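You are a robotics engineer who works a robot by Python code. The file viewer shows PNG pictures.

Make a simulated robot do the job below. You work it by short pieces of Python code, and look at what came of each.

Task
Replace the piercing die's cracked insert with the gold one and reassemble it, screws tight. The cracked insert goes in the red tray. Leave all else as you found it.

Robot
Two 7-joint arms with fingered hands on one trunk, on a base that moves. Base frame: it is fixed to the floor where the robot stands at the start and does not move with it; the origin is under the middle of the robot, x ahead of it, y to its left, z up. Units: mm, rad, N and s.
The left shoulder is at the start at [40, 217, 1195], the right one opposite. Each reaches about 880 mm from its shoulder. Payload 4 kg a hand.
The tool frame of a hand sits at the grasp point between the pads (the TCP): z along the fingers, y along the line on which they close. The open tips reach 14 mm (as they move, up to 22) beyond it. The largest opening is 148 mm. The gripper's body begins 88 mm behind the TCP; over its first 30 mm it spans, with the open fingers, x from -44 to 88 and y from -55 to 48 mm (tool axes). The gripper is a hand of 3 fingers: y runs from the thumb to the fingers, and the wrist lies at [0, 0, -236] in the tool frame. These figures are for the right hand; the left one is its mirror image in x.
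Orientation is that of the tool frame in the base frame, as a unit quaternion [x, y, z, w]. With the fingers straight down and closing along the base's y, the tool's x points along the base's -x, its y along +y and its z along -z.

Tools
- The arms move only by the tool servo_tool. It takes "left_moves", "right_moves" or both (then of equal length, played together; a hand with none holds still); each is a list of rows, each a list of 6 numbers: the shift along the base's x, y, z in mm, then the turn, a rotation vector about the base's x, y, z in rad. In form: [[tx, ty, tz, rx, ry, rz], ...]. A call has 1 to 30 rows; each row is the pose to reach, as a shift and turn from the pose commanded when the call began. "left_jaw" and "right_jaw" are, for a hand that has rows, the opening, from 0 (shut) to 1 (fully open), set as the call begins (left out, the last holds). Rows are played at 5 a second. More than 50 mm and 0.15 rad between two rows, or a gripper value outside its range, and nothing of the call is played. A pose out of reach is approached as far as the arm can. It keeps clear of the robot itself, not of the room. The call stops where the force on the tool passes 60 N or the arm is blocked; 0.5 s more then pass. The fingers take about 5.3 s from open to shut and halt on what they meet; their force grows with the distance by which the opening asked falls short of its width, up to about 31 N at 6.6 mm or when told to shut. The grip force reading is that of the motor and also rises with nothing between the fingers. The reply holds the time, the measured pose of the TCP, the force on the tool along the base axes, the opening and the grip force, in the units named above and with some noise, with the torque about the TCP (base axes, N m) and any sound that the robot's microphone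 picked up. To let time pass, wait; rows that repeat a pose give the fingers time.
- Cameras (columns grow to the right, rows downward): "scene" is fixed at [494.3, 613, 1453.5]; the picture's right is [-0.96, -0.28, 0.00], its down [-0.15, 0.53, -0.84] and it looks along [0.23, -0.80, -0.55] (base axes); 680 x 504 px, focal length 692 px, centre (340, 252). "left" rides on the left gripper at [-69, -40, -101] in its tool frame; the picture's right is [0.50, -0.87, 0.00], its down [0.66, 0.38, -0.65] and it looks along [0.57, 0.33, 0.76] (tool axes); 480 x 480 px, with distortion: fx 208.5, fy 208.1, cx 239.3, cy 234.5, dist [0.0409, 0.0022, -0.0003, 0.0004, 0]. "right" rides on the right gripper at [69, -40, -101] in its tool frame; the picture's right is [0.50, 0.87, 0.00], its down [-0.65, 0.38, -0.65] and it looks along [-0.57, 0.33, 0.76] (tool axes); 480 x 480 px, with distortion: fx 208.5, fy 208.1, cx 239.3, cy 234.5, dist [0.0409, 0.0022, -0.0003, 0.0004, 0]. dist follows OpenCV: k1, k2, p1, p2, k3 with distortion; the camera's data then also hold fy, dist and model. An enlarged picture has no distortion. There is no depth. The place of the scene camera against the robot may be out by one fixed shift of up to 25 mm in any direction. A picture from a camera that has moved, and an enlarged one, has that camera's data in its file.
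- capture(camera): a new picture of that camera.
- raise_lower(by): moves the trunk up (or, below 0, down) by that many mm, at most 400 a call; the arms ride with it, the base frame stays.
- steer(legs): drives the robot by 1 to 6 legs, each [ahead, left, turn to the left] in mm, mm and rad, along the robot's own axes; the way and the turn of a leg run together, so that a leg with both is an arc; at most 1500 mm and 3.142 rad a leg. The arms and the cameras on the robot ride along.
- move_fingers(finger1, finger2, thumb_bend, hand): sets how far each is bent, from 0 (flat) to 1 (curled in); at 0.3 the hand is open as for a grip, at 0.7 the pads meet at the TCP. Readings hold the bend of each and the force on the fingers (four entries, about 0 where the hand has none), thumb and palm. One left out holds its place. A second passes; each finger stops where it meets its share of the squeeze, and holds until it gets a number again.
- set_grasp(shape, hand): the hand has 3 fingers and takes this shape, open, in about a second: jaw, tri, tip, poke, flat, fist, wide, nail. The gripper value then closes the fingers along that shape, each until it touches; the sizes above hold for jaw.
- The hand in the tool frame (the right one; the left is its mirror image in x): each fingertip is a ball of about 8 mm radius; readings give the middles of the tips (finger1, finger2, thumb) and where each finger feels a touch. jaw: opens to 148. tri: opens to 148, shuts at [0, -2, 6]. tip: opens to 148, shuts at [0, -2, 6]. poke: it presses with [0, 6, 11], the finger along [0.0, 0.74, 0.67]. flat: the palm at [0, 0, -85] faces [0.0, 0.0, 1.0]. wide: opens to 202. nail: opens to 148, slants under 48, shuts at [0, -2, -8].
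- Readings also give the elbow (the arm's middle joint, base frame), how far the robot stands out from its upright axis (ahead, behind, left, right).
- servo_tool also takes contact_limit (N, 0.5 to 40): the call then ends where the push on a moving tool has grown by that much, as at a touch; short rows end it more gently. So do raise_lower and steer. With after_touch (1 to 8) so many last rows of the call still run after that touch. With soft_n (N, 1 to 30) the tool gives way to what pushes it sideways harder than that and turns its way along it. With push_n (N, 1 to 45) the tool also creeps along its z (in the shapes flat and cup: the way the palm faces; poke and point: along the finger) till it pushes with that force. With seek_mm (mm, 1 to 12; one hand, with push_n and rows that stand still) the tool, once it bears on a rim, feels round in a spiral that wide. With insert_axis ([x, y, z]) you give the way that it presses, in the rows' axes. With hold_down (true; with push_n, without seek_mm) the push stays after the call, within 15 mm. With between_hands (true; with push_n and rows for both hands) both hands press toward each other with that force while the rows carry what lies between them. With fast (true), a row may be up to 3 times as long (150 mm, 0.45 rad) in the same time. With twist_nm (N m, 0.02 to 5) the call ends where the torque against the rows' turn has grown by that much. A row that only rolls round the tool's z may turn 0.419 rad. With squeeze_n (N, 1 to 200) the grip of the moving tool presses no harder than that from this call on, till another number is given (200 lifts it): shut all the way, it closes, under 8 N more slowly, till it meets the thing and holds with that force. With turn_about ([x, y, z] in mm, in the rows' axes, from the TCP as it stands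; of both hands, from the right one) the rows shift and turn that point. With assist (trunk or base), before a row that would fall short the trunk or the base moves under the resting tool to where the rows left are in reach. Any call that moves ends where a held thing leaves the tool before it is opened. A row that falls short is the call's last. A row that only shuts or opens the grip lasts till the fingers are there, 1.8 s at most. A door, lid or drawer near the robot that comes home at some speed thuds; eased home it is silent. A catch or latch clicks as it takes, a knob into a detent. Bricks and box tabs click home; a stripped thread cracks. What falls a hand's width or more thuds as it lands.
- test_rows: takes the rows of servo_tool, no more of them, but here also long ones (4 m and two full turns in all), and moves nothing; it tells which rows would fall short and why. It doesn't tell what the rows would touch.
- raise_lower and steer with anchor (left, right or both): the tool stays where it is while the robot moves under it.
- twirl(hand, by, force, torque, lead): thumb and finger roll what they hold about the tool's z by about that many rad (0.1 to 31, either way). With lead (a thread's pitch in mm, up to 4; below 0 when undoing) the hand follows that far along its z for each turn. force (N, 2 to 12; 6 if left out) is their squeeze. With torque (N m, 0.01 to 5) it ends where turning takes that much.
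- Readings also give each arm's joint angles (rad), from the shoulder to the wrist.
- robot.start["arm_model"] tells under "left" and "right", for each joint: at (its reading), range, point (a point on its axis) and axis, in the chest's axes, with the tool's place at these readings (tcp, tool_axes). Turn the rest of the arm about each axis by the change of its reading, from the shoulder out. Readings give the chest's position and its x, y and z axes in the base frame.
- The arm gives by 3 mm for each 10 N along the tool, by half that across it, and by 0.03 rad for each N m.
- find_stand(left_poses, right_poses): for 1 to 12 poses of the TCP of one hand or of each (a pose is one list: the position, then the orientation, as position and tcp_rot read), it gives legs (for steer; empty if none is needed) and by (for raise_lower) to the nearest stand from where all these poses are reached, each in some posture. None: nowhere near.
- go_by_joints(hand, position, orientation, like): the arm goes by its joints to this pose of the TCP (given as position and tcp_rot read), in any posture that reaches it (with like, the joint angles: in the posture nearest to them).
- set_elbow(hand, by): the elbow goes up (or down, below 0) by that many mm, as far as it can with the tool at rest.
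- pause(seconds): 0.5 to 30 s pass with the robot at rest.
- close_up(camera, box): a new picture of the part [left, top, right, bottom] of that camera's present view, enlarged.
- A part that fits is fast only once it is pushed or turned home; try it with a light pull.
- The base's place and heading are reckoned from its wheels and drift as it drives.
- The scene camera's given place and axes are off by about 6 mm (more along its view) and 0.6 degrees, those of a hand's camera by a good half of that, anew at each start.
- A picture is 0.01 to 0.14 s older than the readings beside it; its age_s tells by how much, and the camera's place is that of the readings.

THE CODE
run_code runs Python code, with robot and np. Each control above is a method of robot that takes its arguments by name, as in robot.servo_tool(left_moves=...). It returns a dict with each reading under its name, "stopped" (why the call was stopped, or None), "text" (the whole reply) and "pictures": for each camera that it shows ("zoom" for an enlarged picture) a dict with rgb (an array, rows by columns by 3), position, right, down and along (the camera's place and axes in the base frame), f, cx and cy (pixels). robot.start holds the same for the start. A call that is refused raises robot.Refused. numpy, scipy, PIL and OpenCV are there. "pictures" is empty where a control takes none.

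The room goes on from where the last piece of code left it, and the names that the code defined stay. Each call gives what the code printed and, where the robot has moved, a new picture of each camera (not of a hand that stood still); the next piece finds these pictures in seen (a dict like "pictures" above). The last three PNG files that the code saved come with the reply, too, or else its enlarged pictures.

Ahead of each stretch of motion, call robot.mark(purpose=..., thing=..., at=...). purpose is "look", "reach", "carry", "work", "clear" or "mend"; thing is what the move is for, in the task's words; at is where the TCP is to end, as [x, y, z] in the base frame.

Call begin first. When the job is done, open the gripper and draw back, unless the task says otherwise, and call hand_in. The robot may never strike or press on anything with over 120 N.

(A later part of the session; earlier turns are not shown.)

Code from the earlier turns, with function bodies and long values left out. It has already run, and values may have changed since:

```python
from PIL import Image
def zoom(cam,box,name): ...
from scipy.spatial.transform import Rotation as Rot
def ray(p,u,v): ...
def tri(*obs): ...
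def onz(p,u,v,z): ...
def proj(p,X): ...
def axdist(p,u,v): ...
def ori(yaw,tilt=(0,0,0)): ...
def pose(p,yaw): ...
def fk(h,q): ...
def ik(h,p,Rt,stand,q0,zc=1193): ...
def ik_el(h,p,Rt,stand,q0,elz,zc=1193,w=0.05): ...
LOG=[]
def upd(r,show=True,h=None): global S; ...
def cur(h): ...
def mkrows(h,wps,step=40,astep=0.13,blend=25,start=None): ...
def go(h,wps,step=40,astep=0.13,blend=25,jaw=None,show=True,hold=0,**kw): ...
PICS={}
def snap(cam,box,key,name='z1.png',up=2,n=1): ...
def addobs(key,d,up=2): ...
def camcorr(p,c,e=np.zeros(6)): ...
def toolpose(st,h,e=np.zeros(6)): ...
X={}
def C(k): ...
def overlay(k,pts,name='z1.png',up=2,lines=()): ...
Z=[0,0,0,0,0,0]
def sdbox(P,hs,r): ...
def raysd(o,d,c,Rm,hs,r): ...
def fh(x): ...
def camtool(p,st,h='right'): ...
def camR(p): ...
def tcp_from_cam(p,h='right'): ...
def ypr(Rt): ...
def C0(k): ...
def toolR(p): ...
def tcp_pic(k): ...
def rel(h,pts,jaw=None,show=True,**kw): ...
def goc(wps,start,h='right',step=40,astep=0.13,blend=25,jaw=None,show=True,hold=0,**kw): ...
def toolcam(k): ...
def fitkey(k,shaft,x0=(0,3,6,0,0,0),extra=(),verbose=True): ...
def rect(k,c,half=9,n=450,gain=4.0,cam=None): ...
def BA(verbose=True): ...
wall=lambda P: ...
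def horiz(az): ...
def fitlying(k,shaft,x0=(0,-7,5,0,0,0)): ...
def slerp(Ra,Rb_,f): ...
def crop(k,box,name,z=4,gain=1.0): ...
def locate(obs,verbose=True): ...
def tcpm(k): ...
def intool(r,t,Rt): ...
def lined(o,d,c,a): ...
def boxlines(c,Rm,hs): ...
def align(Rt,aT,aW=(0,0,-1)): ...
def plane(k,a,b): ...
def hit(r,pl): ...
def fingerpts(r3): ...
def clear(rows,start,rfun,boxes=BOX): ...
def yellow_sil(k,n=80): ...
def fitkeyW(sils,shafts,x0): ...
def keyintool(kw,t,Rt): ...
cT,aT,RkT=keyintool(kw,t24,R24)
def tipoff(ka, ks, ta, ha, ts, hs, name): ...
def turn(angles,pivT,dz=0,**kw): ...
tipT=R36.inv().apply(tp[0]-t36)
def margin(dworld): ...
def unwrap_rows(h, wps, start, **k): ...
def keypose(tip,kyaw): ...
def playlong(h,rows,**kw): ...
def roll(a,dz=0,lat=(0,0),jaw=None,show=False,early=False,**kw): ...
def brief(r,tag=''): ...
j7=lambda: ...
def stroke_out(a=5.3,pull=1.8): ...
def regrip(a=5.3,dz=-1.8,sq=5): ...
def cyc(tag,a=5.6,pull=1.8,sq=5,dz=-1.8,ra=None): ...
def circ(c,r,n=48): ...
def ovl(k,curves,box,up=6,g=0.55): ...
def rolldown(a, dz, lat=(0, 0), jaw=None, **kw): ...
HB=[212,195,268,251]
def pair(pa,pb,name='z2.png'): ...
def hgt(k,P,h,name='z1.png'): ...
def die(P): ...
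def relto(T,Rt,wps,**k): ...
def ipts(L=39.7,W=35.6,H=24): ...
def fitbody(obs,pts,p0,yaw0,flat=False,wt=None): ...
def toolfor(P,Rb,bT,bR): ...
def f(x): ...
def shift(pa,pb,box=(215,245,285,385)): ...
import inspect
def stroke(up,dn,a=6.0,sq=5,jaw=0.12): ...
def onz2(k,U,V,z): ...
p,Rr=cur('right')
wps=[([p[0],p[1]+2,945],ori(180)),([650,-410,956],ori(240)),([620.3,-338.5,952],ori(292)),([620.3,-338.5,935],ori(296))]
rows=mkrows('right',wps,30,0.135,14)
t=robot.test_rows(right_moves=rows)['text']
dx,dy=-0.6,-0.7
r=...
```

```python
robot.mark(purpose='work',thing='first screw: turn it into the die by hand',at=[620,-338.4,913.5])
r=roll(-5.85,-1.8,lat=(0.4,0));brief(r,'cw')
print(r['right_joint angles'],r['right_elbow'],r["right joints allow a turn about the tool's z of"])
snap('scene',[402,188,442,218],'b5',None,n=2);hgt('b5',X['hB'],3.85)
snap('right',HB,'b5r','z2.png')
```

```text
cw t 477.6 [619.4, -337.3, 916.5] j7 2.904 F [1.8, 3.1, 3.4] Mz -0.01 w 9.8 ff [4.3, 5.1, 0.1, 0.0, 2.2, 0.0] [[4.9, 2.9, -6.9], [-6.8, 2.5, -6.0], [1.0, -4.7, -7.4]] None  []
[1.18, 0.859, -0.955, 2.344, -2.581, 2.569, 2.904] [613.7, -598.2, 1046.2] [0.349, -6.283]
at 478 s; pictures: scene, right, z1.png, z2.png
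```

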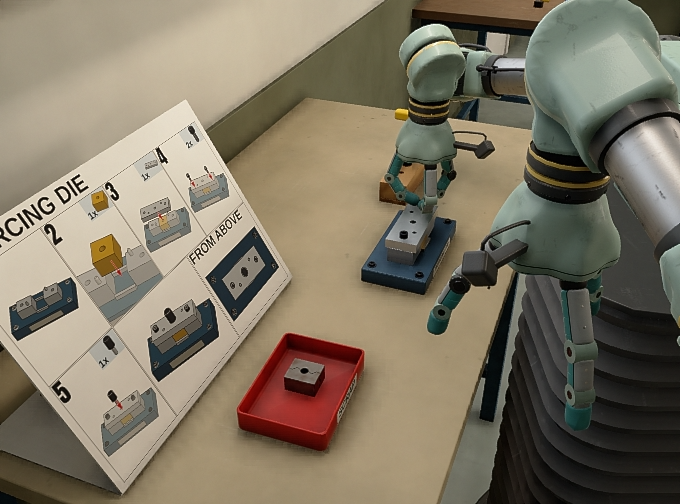

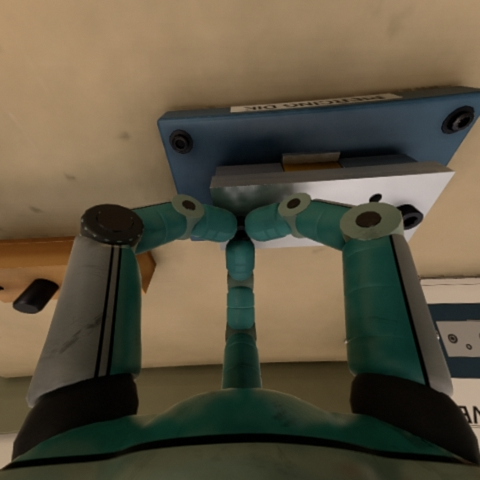

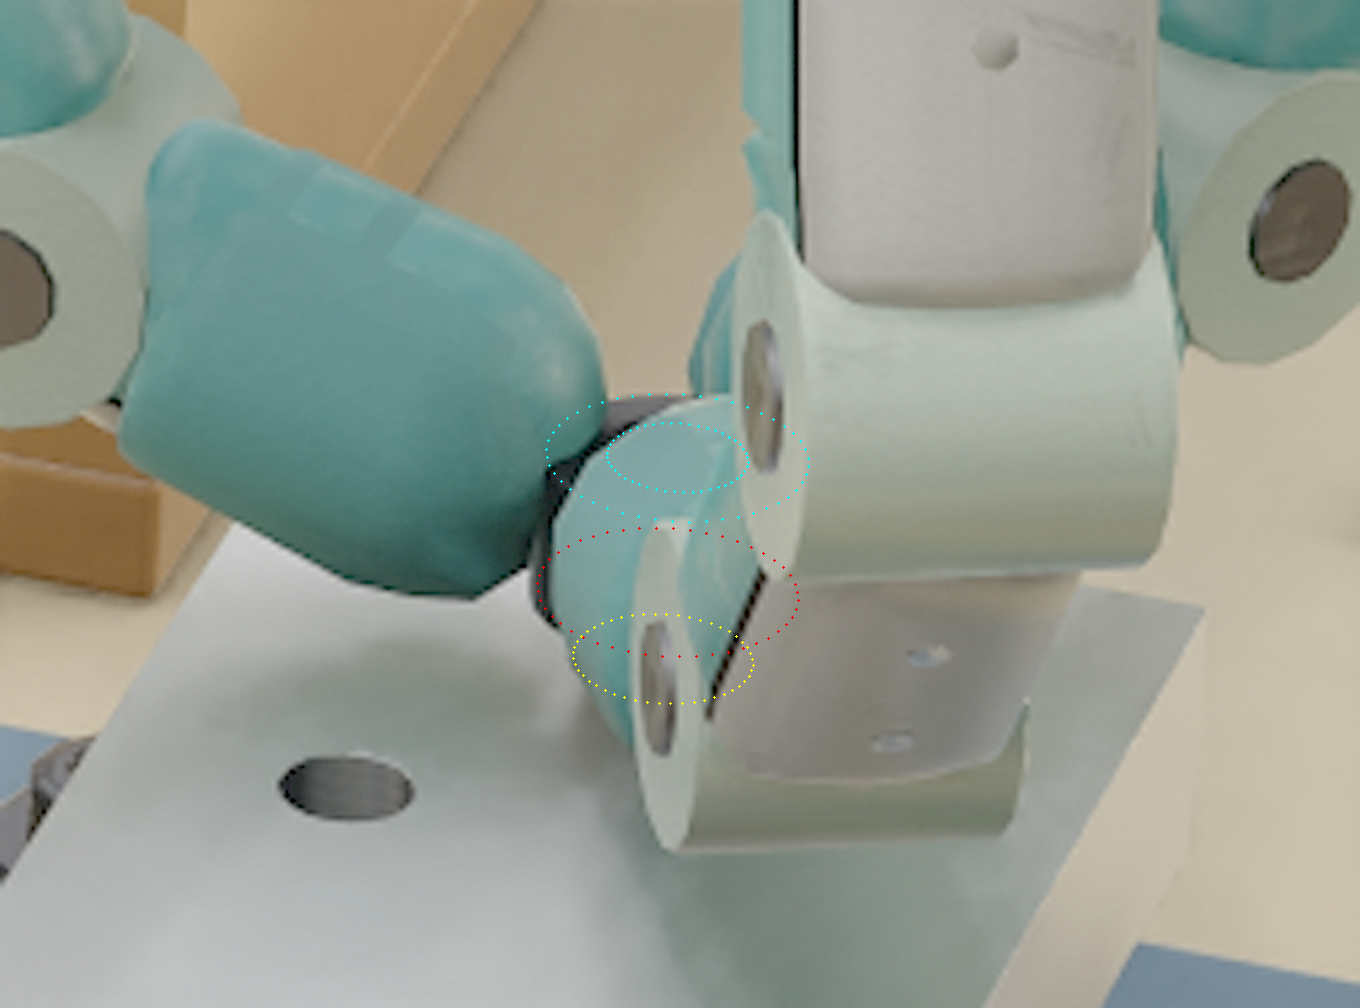

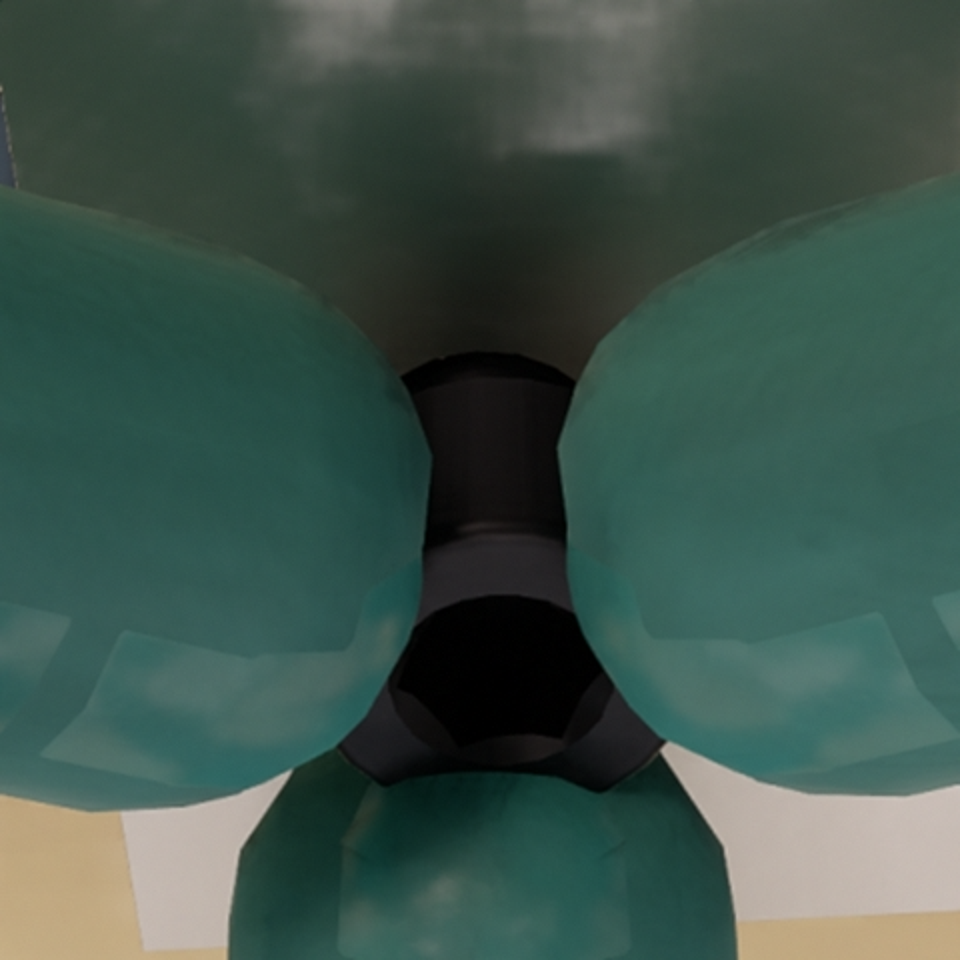

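```python
def stroke(up,dn,a=6.25,sq=5,jaw=0.12,lat=(0,0)):
    r=rel('right',[Z],jaw=jaw,show=False);brief(r,'open')
    r=roll(a,up,lat=lat,early=True);brief(r,'back');assert not r['stopped']
    r=rel('right',[Z],jaw=0,squeeze_n=sq,show=False);brief(r,'grip')
    assert r['right_gripper_width']>7 and not r['stopped']
    snap('right',HB,'st0',None)
    r=roll(-a,dn,twist_nm=0.22);brief(r,'cw')
    return r
r=stroke(0.0,-1.1,lat=(0.4,0.5))
if not r['stopped']: r=stroke(0.7,-1.1)
if not r['stopped']: r=stroke(0.6,-1.0)
print(r['right_joint angles'],ypr(cur('right')[1]))
snap('scene',[402,188,442,218],'b6',None,n=2);hgt('b6',X['hB'],0.0)
snap('right',HB,'b6r',None);pair(PICS['st0'],PICS['b6r'])
```

```text
open t 479.6 [620.3, -339.6, 916.2] j7 2.906 F [0.3, -0.9, 0.1] Mz -0.01 w 17.4 ff [0.0, 0.0, 0.1, 0.0, 0.0, 0.0] None None  []
back t 483.5 [620.6, -337.2, 916.6] j7 -2.862 F [-0.4, 0.4, -0.1] Mz 0.03 w 17.3 ff [0.0, 0.0, 0.1, 0.0, 0.1, 0.0] None None  []
grip t 485.1 [620.8, -337.0, 917.0] j7 -2.861 F [-0.3, 1.2, 0.9] Mz -0.01 w 9.1 ff [4.8, 3.3, 0.0, 0.0, 3.5, 0.0] [[6.4, 3.8, -4.0], [-5.9, 3.3, -6.5], [0.3, -5.4, -6.8]] None  []
cw t 489.0 [620.3, -337.7, 916.1] j7 2.927 F [0.5, 2.6, 2.7] Mz 0.03 w 9.5 ff [6.6, 3.4, 0.1, 0.0, 3.1, 0.0] [[6.9, 3.3, -5.4], [-6.5, 3.3, -7.5], [0.9, -4.5, -7.4]] None  []
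open t 490.1 [619.8, -338.6, 915.7] j7 2.923 F [0.1, -0.4, -0.1] Mz 0.0 w 17.5 ff [0.0, 0.0, 0.0, 0.0, 0.0, 0.1] None None  []
back t 493.9 [619.6, -338.2, 916.0] j7 -2.859 F [0.0, 0.5, 0.0] Mz 0.03 w 18.1 ff [0.0, 0.0, 0.0, 0.0, 0.1, 0.0] None None  []
grip t 494.9 [620.4, -340.3, 914.9] j7 -2.859 F [-0.3, 1.5, -0.1] Mz 0.05 w 9.4 ff [3.1, 2.2, 0.0, 0.0, 1.3, 0.0] [[6.2, 4.2, -7.8], [-6.0, 1.8, -7.7], [0.8, -4.8, -7.5]] None  []
cw t 498.9 [619.9, -338.7, 914.6] j7 2.927 F [-1.4, 3.2, 1.4] Mz 0.01 w 9.6 ff [5.3, 3.4, 0.0, 0.1, 2.5, 0.0] [[5.7, 4.4, -5.3], [-6.2, 3.9, -8.3], [1.2, -4.9, -7.0]] None  []
open t 500.2 [620.6, -339.8, 913.6] j7 2.92 F [-0.5, 0.4, 1.1] Mz 0.0 w 16.7 ff [0.0, 0.2, 0.0, 0.1, 0.0, 0.0] None None  []
back t 504.2 [620.8, -340.0, 915.2] j7 -2.857 F [-0.3, -0.5, 1.0] Mz 0.02 w 17.2 ff [0.1, 0.1, 0.2, 0.0, 0.1, 0.1] None None  []
grip t 505.0 [621.0, -338.4, 913.9] j7 -2.854 F [-0.3, 0.1, -0.4] Mz 0.03 w 8.2 ff [3.9, 3.1, 0.1, 0.0, 2.5, 0.0] [[4.9, 4.3, -6.4], [-6.6, 1.7, -7.2], [1.1, -4.9, -6.7]] None  []
cw t 508.9 [621.3, -338.3, 914.2] j7 2.93 F [0.4, 3.1, 1.0] Mz 0.02 w 9.1 ff [4.7, 3.8, 0.0, 0.1, 2.2, 0.1] [[6.5, 3.0, -5.4], [-6.3, 1.8, -7.2], [0.8, -4.8, -6.8]] None  []
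[1.192, 0.867, -0.981, 2.339, -2.555, 2.532, 2.93] [-39.52   0.18   0.19]
at 509 s; pictures: scene, z1.png, z2.png
```

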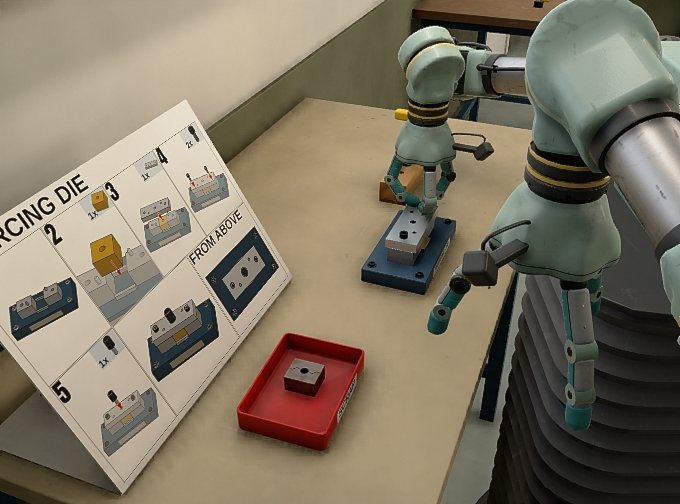

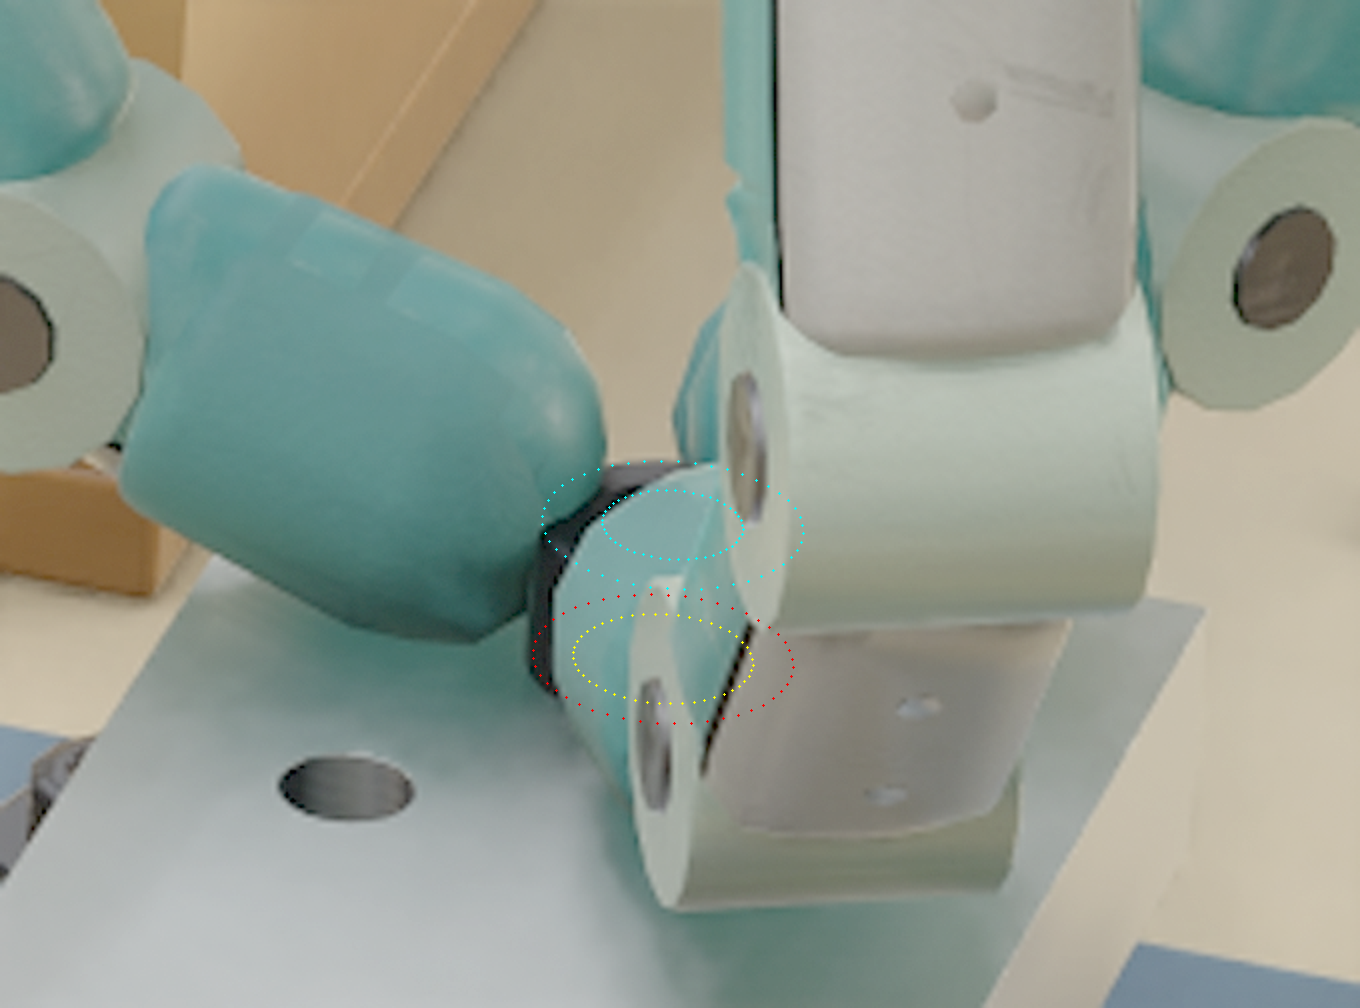

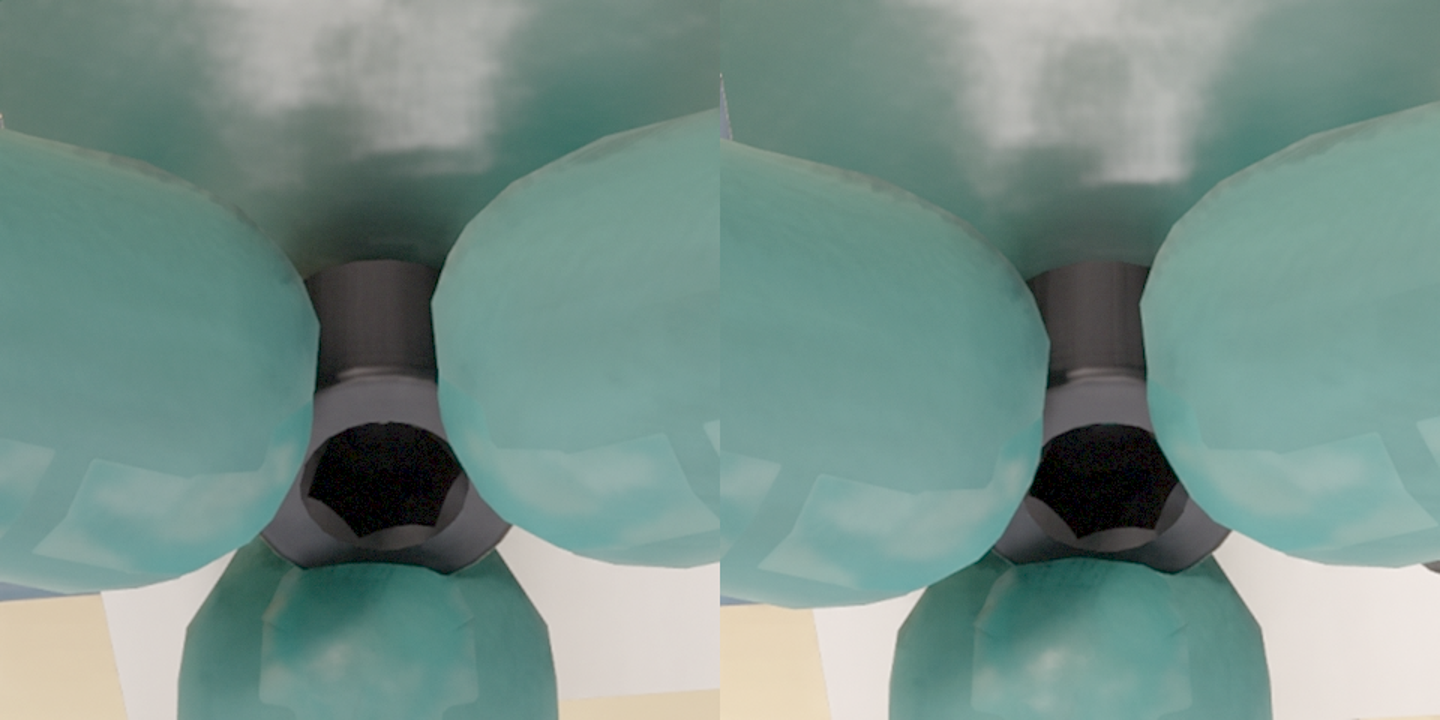

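```python
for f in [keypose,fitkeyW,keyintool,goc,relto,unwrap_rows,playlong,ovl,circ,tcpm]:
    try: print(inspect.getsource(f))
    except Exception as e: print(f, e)
for l in LOG:
    if 20<l['time']<165:
        print(l['time'],l['right_shape'],np.round(l['right_position'],1),np.round(ypr(Rot.from_quat(l['right_tcp_rot'])),1),'q',np.round(l['right_joint angles'],2)[[0,1,2,6]],'F',l['right_force'],'M',l['right_moment'],'w',l['right_gripper_width'],np.array(l['right_finger forces'])[[0,1,4]],(l['stopped'] or '')[:70])
print(tipT,RkT.as_euler('zyx',degrees=True))
```

```text
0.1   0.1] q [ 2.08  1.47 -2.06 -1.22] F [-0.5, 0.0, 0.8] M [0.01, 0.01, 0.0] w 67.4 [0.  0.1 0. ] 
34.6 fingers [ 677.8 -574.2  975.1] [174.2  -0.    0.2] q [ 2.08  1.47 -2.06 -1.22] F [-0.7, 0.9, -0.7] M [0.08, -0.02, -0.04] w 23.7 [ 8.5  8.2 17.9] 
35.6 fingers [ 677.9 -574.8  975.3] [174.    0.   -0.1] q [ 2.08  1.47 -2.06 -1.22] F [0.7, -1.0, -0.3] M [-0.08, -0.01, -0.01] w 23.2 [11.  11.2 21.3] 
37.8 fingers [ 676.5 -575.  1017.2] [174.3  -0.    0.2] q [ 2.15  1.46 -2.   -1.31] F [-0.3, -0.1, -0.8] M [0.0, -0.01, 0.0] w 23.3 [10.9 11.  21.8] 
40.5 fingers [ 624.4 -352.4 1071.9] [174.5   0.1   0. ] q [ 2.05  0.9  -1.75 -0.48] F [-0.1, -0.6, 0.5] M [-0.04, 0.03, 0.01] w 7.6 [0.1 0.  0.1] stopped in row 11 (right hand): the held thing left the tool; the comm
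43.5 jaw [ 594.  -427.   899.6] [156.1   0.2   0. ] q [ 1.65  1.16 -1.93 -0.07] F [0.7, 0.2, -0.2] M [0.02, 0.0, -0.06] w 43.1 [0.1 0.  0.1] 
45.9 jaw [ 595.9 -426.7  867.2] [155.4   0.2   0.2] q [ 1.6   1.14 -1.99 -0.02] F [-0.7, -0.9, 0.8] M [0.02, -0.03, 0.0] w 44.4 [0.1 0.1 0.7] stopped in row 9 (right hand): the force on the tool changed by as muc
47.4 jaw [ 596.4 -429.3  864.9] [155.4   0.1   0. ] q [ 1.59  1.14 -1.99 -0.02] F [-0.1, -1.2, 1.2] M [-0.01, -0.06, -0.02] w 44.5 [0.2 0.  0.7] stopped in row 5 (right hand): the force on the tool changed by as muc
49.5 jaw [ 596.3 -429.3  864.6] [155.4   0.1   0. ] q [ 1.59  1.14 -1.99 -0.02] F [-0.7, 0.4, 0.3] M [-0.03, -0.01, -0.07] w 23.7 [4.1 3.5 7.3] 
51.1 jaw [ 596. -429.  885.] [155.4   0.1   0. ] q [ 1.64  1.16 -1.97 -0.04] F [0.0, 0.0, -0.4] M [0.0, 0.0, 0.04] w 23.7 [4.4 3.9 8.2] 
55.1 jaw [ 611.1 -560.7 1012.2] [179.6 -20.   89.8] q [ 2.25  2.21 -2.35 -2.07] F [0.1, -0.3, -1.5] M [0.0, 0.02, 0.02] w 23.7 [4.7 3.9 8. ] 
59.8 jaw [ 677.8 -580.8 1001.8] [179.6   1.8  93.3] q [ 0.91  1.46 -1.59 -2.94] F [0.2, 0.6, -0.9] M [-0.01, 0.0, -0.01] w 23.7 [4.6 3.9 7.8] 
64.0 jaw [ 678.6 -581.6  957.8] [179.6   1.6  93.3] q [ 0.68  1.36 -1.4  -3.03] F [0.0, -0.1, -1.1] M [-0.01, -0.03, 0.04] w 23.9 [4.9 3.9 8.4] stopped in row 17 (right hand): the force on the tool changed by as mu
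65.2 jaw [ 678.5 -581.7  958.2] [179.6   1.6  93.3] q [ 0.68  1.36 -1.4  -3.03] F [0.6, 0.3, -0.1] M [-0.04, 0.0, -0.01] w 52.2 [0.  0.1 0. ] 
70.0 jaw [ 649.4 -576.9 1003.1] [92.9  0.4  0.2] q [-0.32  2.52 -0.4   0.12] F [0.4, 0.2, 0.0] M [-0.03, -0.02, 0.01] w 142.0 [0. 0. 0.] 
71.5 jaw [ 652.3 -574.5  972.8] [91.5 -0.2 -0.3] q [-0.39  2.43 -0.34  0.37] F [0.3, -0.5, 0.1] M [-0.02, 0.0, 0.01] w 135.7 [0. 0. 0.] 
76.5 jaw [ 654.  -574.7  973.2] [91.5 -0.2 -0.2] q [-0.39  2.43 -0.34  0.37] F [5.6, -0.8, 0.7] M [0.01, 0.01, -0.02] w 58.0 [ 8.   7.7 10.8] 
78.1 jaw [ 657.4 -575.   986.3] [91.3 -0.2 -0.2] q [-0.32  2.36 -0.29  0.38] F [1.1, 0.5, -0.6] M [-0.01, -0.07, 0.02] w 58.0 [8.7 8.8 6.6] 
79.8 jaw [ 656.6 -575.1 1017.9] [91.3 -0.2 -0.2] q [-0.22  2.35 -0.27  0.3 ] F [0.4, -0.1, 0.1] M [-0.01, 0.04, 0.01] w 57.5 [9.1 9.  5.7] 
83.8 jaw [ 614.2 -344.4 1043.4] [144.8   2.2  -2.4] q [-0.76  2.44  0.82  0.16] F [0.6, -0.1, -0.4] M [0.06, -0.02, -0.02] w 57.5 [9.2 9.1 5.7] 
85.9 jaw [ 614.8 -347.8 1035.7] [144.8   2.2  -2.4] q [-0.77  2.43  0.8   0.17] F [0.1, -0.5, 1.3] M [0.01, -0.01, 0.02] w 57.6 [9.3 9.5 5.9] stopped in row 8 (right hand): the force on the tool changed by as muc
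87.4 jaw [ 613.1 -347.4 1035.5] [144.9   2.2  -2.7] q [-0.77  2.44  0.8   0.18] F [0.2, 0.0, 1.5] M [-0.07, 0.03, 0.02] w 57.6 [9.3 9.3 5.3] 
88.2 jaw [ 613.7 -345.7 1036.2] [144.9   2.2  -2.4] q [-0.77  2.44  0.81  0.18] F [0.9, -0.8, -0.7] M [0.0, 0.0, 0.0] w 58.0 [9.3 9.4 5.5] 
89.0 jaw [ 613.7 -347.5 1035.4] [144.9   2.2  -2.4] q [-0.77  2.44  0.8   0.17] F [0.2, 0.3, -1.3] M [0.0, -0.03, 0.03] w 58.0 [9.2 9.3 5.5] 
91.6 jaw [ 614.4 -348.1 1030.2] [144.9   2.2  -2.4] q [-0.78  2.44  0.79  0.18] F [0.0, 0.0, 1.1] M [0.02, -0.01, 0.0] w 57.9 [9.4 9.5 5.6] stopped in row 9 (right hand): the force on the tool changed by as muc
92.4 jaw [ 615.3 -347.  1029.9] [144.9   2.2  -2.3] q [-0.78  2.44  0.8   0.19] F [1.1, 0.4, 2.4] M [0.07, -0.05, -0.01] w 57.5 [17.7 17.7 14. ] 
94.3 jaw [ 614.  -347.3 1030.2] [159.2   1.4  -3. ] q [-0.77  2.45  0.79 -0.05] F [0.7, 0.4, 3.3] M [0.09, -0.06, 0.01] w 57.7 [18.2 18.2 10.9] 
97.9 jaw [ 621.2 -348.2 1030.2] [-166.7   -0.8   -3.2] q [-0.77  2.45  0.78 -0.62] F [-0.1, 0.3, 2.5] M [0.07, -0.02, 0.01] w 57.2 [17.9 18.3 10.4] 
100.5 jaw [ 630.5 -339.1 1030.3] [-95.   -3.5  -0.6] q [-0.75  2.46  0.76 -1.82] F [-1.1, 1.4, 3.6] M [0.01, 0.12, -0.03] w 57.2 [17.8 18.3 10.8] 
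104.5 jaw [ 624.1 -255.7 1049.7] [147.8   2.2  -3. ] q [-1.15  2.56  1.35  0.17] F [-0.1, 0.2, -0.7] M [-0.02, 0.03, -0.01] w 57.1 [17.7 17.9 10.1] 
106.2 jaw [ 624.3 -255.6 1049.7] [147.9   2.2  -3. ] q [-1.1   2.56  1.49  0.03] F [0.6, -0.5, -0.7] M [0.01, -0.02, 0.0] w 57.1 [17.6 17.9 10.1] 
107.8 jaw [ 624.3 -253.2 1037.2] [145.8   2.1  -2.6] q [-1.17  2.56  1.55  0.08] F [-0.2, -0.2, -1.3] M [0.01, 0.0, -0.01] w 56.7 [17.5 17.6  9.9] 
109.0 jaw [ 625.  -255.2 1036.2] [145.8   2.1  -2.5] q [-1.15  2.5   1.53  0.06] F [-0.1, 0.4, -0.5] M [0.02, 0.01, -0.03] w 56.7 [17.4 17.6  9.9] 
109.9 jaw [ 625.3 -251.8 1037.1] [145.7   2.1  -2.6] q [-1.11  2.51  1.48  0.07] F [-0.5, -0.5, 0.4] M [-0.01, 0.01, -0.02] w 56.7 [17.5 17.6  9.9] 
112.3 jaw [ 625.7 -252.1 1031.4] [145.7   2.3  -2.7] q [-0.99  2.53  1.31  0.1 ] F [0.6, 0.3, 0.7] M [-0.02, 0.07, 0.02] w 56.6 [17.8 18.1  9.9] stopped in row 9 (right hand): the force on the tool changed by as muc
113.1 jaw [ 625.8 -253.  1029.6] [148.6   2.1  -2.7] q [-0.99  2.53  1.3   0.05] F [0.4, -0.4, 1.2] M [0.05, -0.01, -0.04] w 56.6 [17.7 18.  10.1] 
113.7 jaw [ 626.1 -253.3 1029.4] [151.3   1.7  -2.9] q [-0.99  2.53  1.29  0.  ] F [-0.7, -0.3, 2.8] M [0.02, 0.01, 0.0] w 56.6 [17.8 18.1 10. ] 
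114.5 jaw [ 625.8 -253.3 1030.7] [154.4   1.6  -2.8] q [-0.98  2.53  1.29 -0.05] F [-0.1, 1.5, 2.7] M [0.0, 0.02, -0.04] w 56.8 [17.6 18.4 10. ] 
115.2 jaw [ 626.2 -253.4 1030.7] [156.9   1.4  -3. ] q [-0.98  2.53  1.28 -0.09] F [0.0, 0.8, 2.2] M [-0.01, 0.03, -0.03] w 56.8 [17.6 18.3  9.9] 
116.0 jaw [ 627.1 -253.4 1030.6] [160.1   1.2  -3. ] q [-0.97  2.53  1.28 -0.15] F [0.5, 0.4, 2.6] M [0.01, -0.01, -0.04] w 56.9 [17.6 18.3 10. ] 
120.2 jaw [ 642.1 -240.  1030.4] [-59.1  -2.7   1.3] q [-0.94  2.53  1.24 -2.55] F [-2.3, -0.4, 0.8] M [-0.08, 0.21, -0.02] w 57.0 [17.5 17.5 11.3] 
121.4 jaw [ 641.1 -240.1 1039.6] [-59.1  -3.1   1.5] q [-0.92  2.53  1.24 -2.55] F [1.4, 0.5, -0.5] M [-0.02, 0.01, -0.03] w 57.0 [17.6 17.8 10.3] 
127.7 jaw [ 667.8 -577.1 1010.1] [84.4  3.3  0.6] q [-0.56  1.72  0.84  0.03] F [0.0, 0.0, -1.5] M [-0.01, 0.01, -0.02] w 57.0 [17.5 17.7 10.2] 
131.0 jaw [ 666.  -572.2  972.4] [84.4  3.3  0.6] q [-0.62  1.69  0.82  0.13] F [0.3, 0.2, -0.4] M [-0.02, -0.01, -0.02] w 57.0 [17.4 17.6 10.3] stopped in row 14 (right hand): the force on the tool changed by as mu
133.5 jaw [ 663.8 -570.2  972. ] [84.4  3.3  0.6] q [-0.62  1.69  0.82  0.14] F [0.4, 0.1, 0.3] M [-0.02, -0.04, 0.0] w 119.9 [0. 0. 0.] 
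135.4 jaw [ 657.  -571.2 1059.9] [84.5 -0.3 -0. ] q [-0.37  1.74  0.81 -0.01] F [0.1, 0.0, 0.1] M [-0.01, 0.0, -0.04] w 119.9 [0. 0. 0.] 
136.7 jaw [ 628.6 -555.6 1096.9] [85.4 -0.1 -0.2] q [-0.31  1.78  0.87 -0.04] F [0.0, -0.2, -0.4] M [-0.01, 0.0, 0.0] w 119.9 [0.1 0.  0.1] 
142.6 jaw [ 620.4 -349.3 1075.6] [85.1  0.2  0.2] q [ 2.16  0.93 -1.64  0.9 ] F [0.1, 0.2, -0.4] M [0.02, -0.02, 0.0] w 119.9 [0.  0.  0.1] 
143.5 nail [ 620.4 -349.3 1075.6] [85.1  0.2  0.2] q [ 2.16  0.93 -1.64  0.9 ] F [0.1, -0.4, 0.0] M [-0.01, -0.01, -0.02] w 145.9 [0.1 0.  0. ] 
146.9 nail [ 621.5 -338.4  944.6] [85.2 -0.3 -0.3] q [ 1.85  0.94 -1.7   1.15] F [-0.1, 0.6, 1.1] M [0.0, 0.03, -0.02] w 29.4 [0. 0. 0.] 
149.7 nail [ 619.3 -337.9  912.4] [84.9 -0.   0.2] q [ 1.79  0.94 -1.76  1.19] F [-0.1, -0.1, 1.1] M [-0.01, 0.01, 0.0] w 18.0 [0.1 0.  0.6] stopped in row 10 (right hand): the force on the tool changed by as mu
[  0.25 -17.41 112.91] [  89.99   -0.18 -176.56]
at 509 s; pictures: none, as the robot has not moved
```

```python
am=robot.start['arm_model']['right']
print(am)
for l in LOG:
    p=l['right_position']
    if p[1]<-490: print(l['time'],np.round(p),np.round(ypr(Rot.from_quat(l['right_tcp_rot']))),l['right_joint angles'],l['right_elbow'],l['chest position'])
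```

```text
{'at': [-0.33615, 2.35619, 0.27035, 2.09195, -1.32523, 1.29329, 1.82753], 'range': [[-1.15192, 2.96706], [-0.40143, 2.56563], [-2.56563, 2.56563], [0.03491, 2.51327], [-2.86234, 2.86234], [-2.86234, 2.86234], [-3.00197, 3.00197]], 'point': [[35.1, -144.6, 1.2], [35.1, -214.8, 1.3], [60.4, -292.1, 74.7], [148.5, -467.0, 241.7], [233.9, -436.8, 217.1], [371.5, -339.5, 131.9], [371.9, -339.5, 76.9]], 'axis': [[0.0, -1.0, 0.0015], [-0.9454, 0.0005, 0.3259], [0.2305, -0.7061, 0.6695], [-0.0304, 0.6825, 0.7302], [0.7287, 0.5152, -0.4512], [-0.2165, 0.8368, -0.5028], [0.007, -0.0013, -1.0]], 'slides': [False, False, False, False, False, False, False], 'tcp': [373.2, -339.8, -103.8], 'tool_axes': [[-1.0, -0.0002, -0.007], [-0.0002, 1.0, -0.0013], [0.007, -0.0013, -1.0]]}
23.8 [ 680. -523. 1002.] [174.   0.   0.] [2.08, 1.339, -2.014, 2.094, -2.056, 1.897, -1.066] [503.4, -740.5, 1239.0] [215.5, -234.6, 1194.6]
25.2 [ 681. -534.  944.] [174.  -0.  -2.] [1.991, 1.342, -2.112, 2.103, -2.103, 1.721, -0.986] [504.8, -743.0, 1224.0] [215.5, -234.7, 1194.3]
27.6 [ 681. -532.  913.] [174.  -0.  -2.] [1.901, 1.328, -2.121, 2.093, -2.121, 1.62, -0.929] [511.7, -739.4, 1218.3] [215.1, -234.6, 1194.4]
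28.4 [ 682. -532.  910.] [174.  -0.  -2.] [1.894, 1.328, -2.122, 2.089, -2.121, 1.611, -0.927] [511.0, -742.7, 1216.6] [215.6, -234.7, 1194.3]
30.1 [ 679. -528.  989.] [174.  -0.  -1.] [2.07, 1.339, -2.044, 2.11, -2.086, 1.876, -1.054] [501.3, -742.2, 1233.4] [215.3, -234.5, 1194.3]
32.1 [ 676. -575.  999.] [174.   0.  -0.] [2.136, 1.454, -2.047, 2.049, -2.136, 1.991, -1.272] [471.8, -764.3, 1220.6] [215.3, -234.8, 1194.3]
33.3 [ 678. -574.  975.] [174.   0.   0.] [2.075, 1.468, -2.058, 2.059, -2.126, 1.892, -1.223] [467.0, -762.7, 1214.5] [215.3, -234.7, 1194.3]
34.6 [ 678. -574.  975.] [174.  -0.   0.] [2.075, 1.468, -2.056, 2.061, -2.126, 1.89, -1.223] [467.0, -762.7, 1214.5] [215.3, -234.7, 1194.3]
35.6 [ 678. -575.  975.] [174.   0.  -0.] [2.075, 1.466, -2.058, 2.061, -2.131, 1.895, -1.223] [467.0, -762.7, 1214.5] [215.2, -234.9, 1194.3]
37.8 [ 676. -575. 1017.] [174.  -0.   0.] [2.149, 1.457, -2.002, 2.042, -2.14, 2.051, -1.309] [470.8, -762.9, 1222.5] [215.3, -234.9, 1194.3]
55.1 [ 611. -561. 1012.] [180. -20.  90.] [2.248, 2.211, -2.347, 1.808, -0.784, 1.396, -2.066] [249.1, -764.1, 1056.8] [214.7, -235.7, 1194.9]
59.8 [ 678. -581. 1002.] [180.   2.  93.] [0.908, 1.456, -1.592, 1.162, -0.524, 2.11, -2.939] [462.0, -763.8, 1154.2] [216.5, -236.2, 1197.3]
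64.0 [ 679. -582.  958.] [180.   2.  93.] [0.677, 1.36, -1.4, 1.031, -0.597, 2.185, -3.028] [472.4, -751.9, 1120.7] [216.6, -236.1, 1197.3]
65.2 [ 678. -582.  958.] [180.   2.  93.] [0.677, 1.36, -1.4, 1.031, -0.597, 2.185, -3.028] [472.4, -751.9, 1120.7] [216.5, -236.1, 1197.3]
70.0 [ 649. -577. 1003.] [93.  0.  0.] [-0.325, 2.517, -0.4, 2.131, -0.956, 0.672, 0.119] [480.2, -615.7, 1465.4] [216.1, -235.3, 1198.9]
71.5 [ 652. -574.  973.] [91. -0. -0.] [-0.391, 2.433, -0.344, 2.15, -1.171, 0.632, 0.368] [500.1, -635.7, 1438.7] [216.6, -234.7, 1198.4]
76.5 [ 654. -575.  973.] [91. -0. -0.] [-0.393, 2.433, -0.344, 2.147, -1.173, 0.627, 0.368] [500.1, -635.7, 1438.7] [217.0, -234.5, 1198.3]
78.1 [ 657. -575.  986.] [91. -0. -0.] [-0.321, 2.363, -0.29, 2.131, -1.271, 0.789, 0.375] [482.4, -659.4, 1431.3] [216.3, -234.7, 1197.3]
79.8 [ 657. -575. 1018.] [91. -0. -0.] [-0.22, 2.346, -0.267, 2.117, -1.276, 0.937, 0.305] [460.4, -667.1, 1435.2] [216.7, -235.6, 1198.6]
127.7 [ 668. -577. 1010.] [84.  3.  1.] [-0.557, 1.717, 0.841, 1.937, -2.14, 2.292, 0.03] [461.4, -742.0, 1181.6] [216.8, -214.6, 1127.1]
131.0 [ 666. -572.  972.] [84.  3.  1.] [-0.623, 1.688, 0.815, 1.99, -2.11, 2.155, 0.134] [458.1, -746.1, 1167.8] [216.9, -214.7, 1127.1]
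133.5 [ 664. -570.  972.] [84.  3.  1.] [-0.623, 1.689, 0.815, 1.997, -2.107, 2.154, 0.141] [458.1, -746.1, 1167.8] [216.8, -214.6, 1127.1]
135.4 [ 657. -571. 1060.] [84. -0. -0.] [-0.368, 1.742, 0.808, 1.97, -2.176, 2.426, -0.012] [452.5, -743.8, 1199.6] [216.7, -214.6, 1127.1]
136.7 [ 629. -556. 1097.] [85. -0. -0.] [-0.309, 1.785, 0.869, 2.009, -2.166, 2.571, -0.037] [451.9, -738.0, 1217.4] [216.8, -214.9, 1127.3]
251.0 [ 687. -498.  928.] [164.   0.   0.] [1.789, 1.335, -1.7, 2.084, -2.135, 1.974, -0.929] [510.7, -718.8, 1149.8] [216.7, -216.4, 1127.6]
253.3 [ 687. -497.  905.] [164.   0.   0.] [1.73, 1.339, -1.709, 2.089, -2.142, 1.901, -0.89] [513.8, -721.5, 1142.2] [216.5, -216.2, 1127.6]
254.5 [ 686. -496.  905.] [164.   0.   0.] [1.731, 1.335, -1.709, 2.087, -2.142, 1.902, -0.89] [512.0, -720.1, 1139.6] [216.6, -216.4, 1127.6]
462.7 [ 685. -498.  903.] [174.   0.   0.] [1.817, 1.335, -1.819, 2.084, -2.11, 1.862, -1.04] [511.0, -718.7, 1151.7] [215.9, -216.1, 1128.5]
464.0 [ 686. -494.  892.] [174.   1.   0.] [1.784, 1.323, -1.822, 2.086, -2.112, 1.822, -1.018] [513.4, -716.9, 1146.9] [215.9, -216.1, 1128.5]
464.9 [ 687. -494.  890.] [174.   0.   0.] [1.777, 1.325, -1.822, 2.086, -2.114, 1.812, -1.014] [515.0, -716.5, 1146.0] [215.4, -215.8, 1128.6]
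466.3 [ 685. -494.  890.] [174.   1.   0.] [1.775, 1.325, -1.822, 2.084, -2.114, 1.812, -1.014] [515.0, -716.5, 1146.0] [215.5, -216.0, 1128.5]
467.4 [ 686. -493.  906.] [174.   1.   0.] [1.813, 1.325, -1.806, 2.087, -2.108, 1.869, -1.04] [515.4, -717.1, 1147.8] [215.8, -216.1, 1128.5]
at 509 s; pictures: none, as the robot has not moved
```

```python
robot.mark(purpose='clear',thing='first screw',at=[621,-339,950])
r=rel('right',[Z],jaw=0.14,show=False);brief(r,'open')
snap('right',HB,'hexB',None,n=3)
robot.mark(purpose='reach',thing='hex key',at=[662,-573,972])
p,Rr=cur('right')
wps=[([p[0],p[1],955],ori(-33)),([642,-440,1012],ori(30)),([663,-573,1008],ori(84))]
rows=mkrows('right',wps,40,0.135,20);print(len(rows))
t=robot.test_rows(right_moves=rows)['text'];print(t)
assert t.startswith('every')
r=go('right',wps,astep=0.135,blend=20,jaw=0.95)
r=upd(robot.set_grasp(shape='jaw',hand='right'),True,'right')
snap('right',[100,40,380,320],'n1a','z1.png',n=2)
snap('scene',[355,75,475,195],'n1s','z2.png',n=2)
for n in ['k_nl','k_nr','k_fl','k_fr','h1','h2','h3','h4']:
    print(n,np.round(proj(C('n1a'),X[n])*2))
```

```text
open t 510.1 [620.7, -339.0, 911.6] j7 2.925 F [-0.5, -0.1, 0.6] Mz 0.02 w 20.3 ff [0.0, 0.1, 0.0, 0.1, 0.1, 0.0] None None  []
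18
every row is in reach
right fingertips at the last pose, as now bent (base frame): [[652.0, -588.0, 1018.0], [655.0, -557.0, 1018.0], [681.0, -575.0, 1019.0]]
t 514.9 stopped: None
  right [663.7, -573.0, 1009.2] ypr [83.84  0.24  0.09] F [0.4, -0.8, -0.9] M [0.0, -0.02, 0.04] w 140.8 gf 0.0
    tips [[68.0, 38.5, 6.4], [-68.2, 40.0, 6.5], [0.5, -77.3, 6.4]] bend [0.32, 0.32, 0.32] ff [0.0, 0.0, 0.0, 0.0, 0.0, 0.0] q [1.852, 1.48, -1.452, 2.0, -2.342, 2.485, -0.035]
    {"right joints allow a turn about the tool's z of": [3.316, -2.967]}
t 515.8 stopped: None
  right [663.5, -572.7, 1009.6] ypr [83.84  0.24  0.09] F [0.1, 0.0, -0.9] M [0.01, 0.01, -0.01] w 148.0 gf 0.1
    tips [[71.3, 41.1, 5.7], [-71.3, 40.6, 5.9], [-0.1, -81.5, 6.0]] bend [0.3, 0.3, 0.3] ff [0.0, 0.1, 0.1, 0.1, 0.0, 0.0] q [1.852, 1.48, -1.45, 2.0, -2.344, 2.485, -0.035]
k_nl [226. 616.]
k_nr [348. 664.]
k_fl [382. 257.]
k_fr [538. 351.]
h1 [302. 614.]
h2 [336. 549.]
h3 [379. 467.]
h4 [440. 350.]
at 516 s; pictures: scene, right, z1.png, z2.png
```

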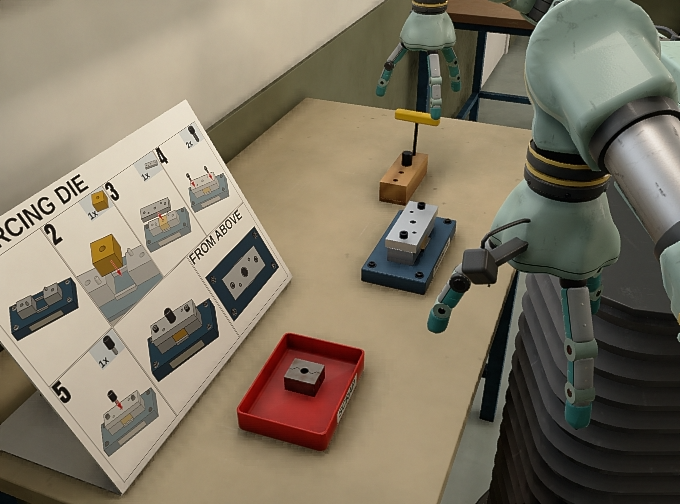

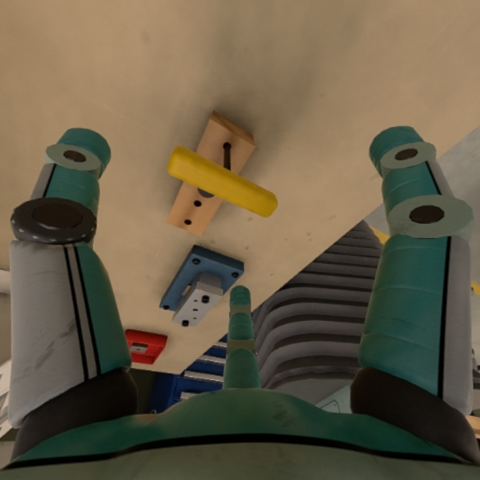

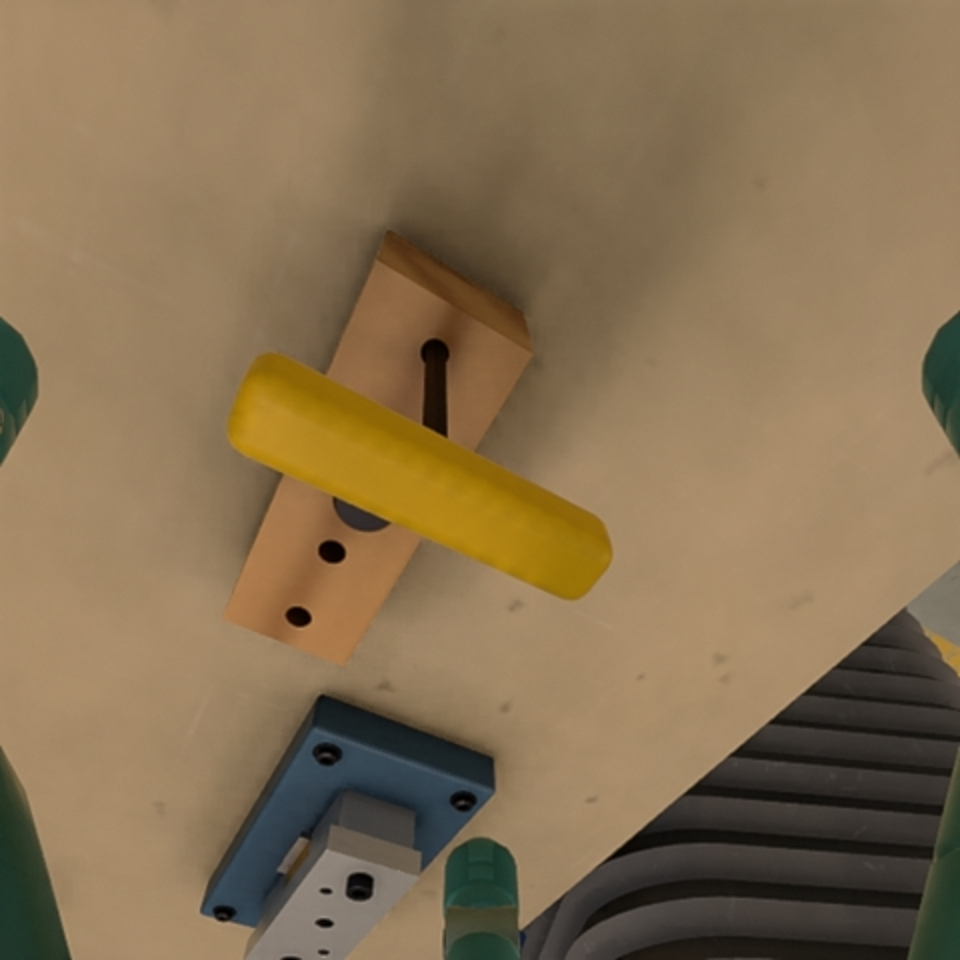

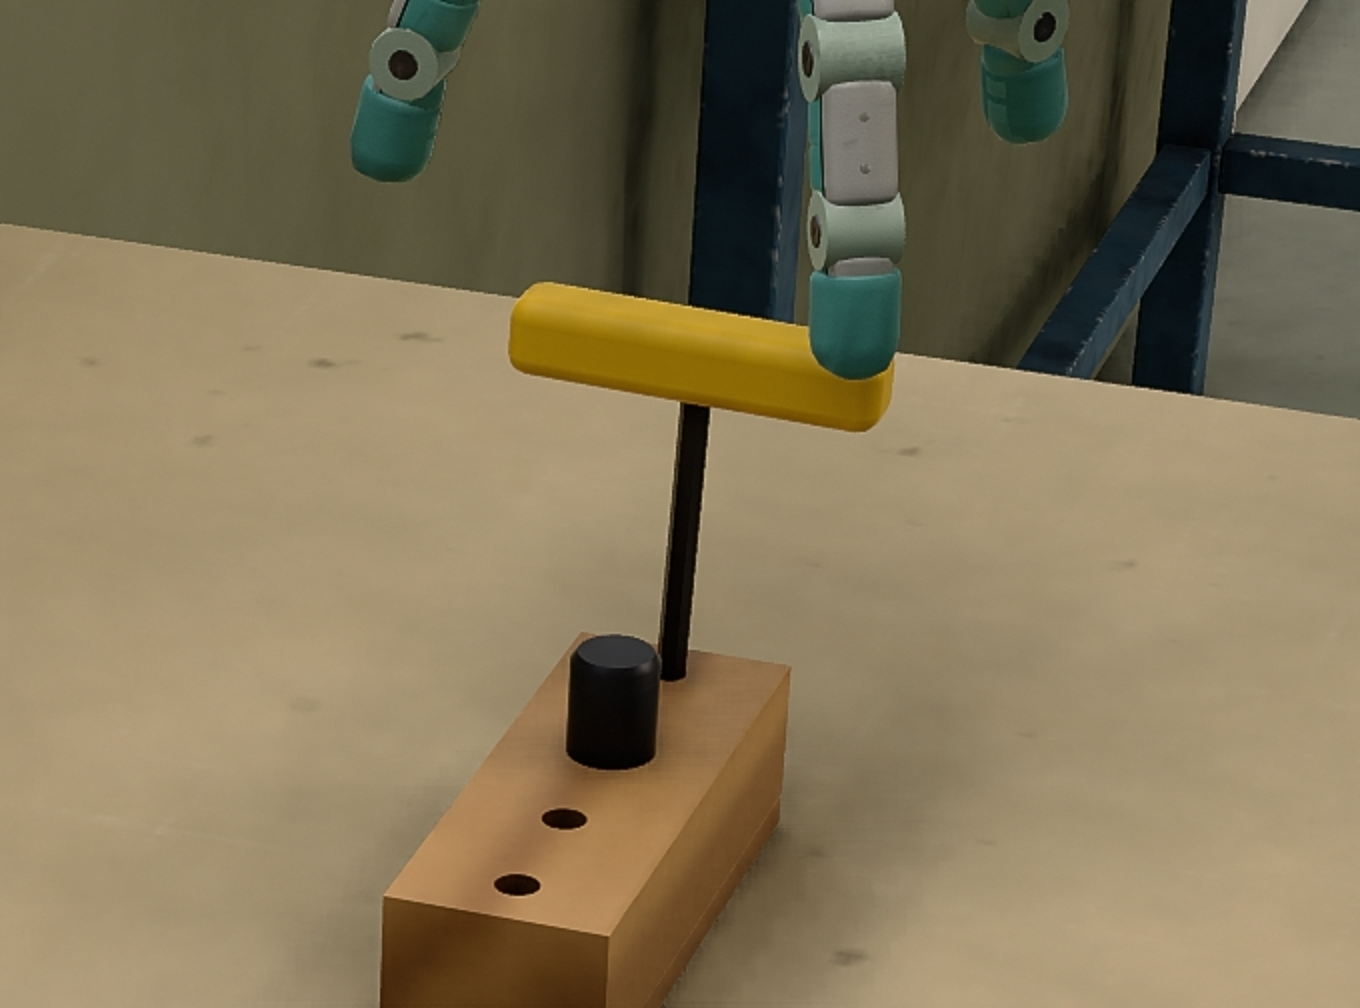

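```python
T,Rt=locate({'n1a':{'k_nl':(224,618),'k_nr':(345,665),'k_fl':(377,260),'k_fr':(533,353),'h1':(299,617),'h2':(332,551),'h4':(435,353)}})
print(T,ypr(Rt))
snap('right',[150,125,300,235],'n1b',None,n=2)
kw=fitkeyW(['n1b'],{'n1a':[(435,365),(435,425)],'n1s':[(695,412),(674,660)]},[673,-575.7,968,-6,0,0])
kw2=fitkeyW(['n1b','n1s'],{'n1a':[(435,365),(435,425)],'n1s':[(695,412),(674,660)]},kw)
print(keyintool(kw,T,Rt)[:2])
for k,p in PICS.items():
    if p['cam']=='scene' and p['S']['time']<125 and p['f']>6000:
        c=C(k);a=proj(c,X['sA']);b=proj(c,X['sB']);print(k,p['S']['time'],round(p['f']),np.round(a),np.round(b))
snap('scene',[394,226,414,241],'hA1',None,n=4);snap('scene',[411,198,431,213],'hB1',None,n=4)
pair(PICS['hA1'],PICS['hB1'])
im=(np.clip((PICS['hexB']['rgb']/255.)**0.5,0,1)*255).astype(np.uint8);Image.fromarray(im).resize((960,960),Image.BICUBIC).save('z1.png')
```

```text
loc e [-0.99 -1.1  -0.08 -0.03  0.02 -0.08] max res 1.0
[ 661.44 -575.41 1011.04] [83.68  0.34  0.04]
key [ 671.63 -574.22  967.42   -5.47   -1.03    2.05] rms 0.17
key [ 671.55 -574.53  968.1    -5.73   -1.37    1.62] rms 0.28
(array([ -2.31, -10.26,  43.56]), array([-0.04, -0.02,  1.  ]))
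at 516 s; pictures: z1.png
```

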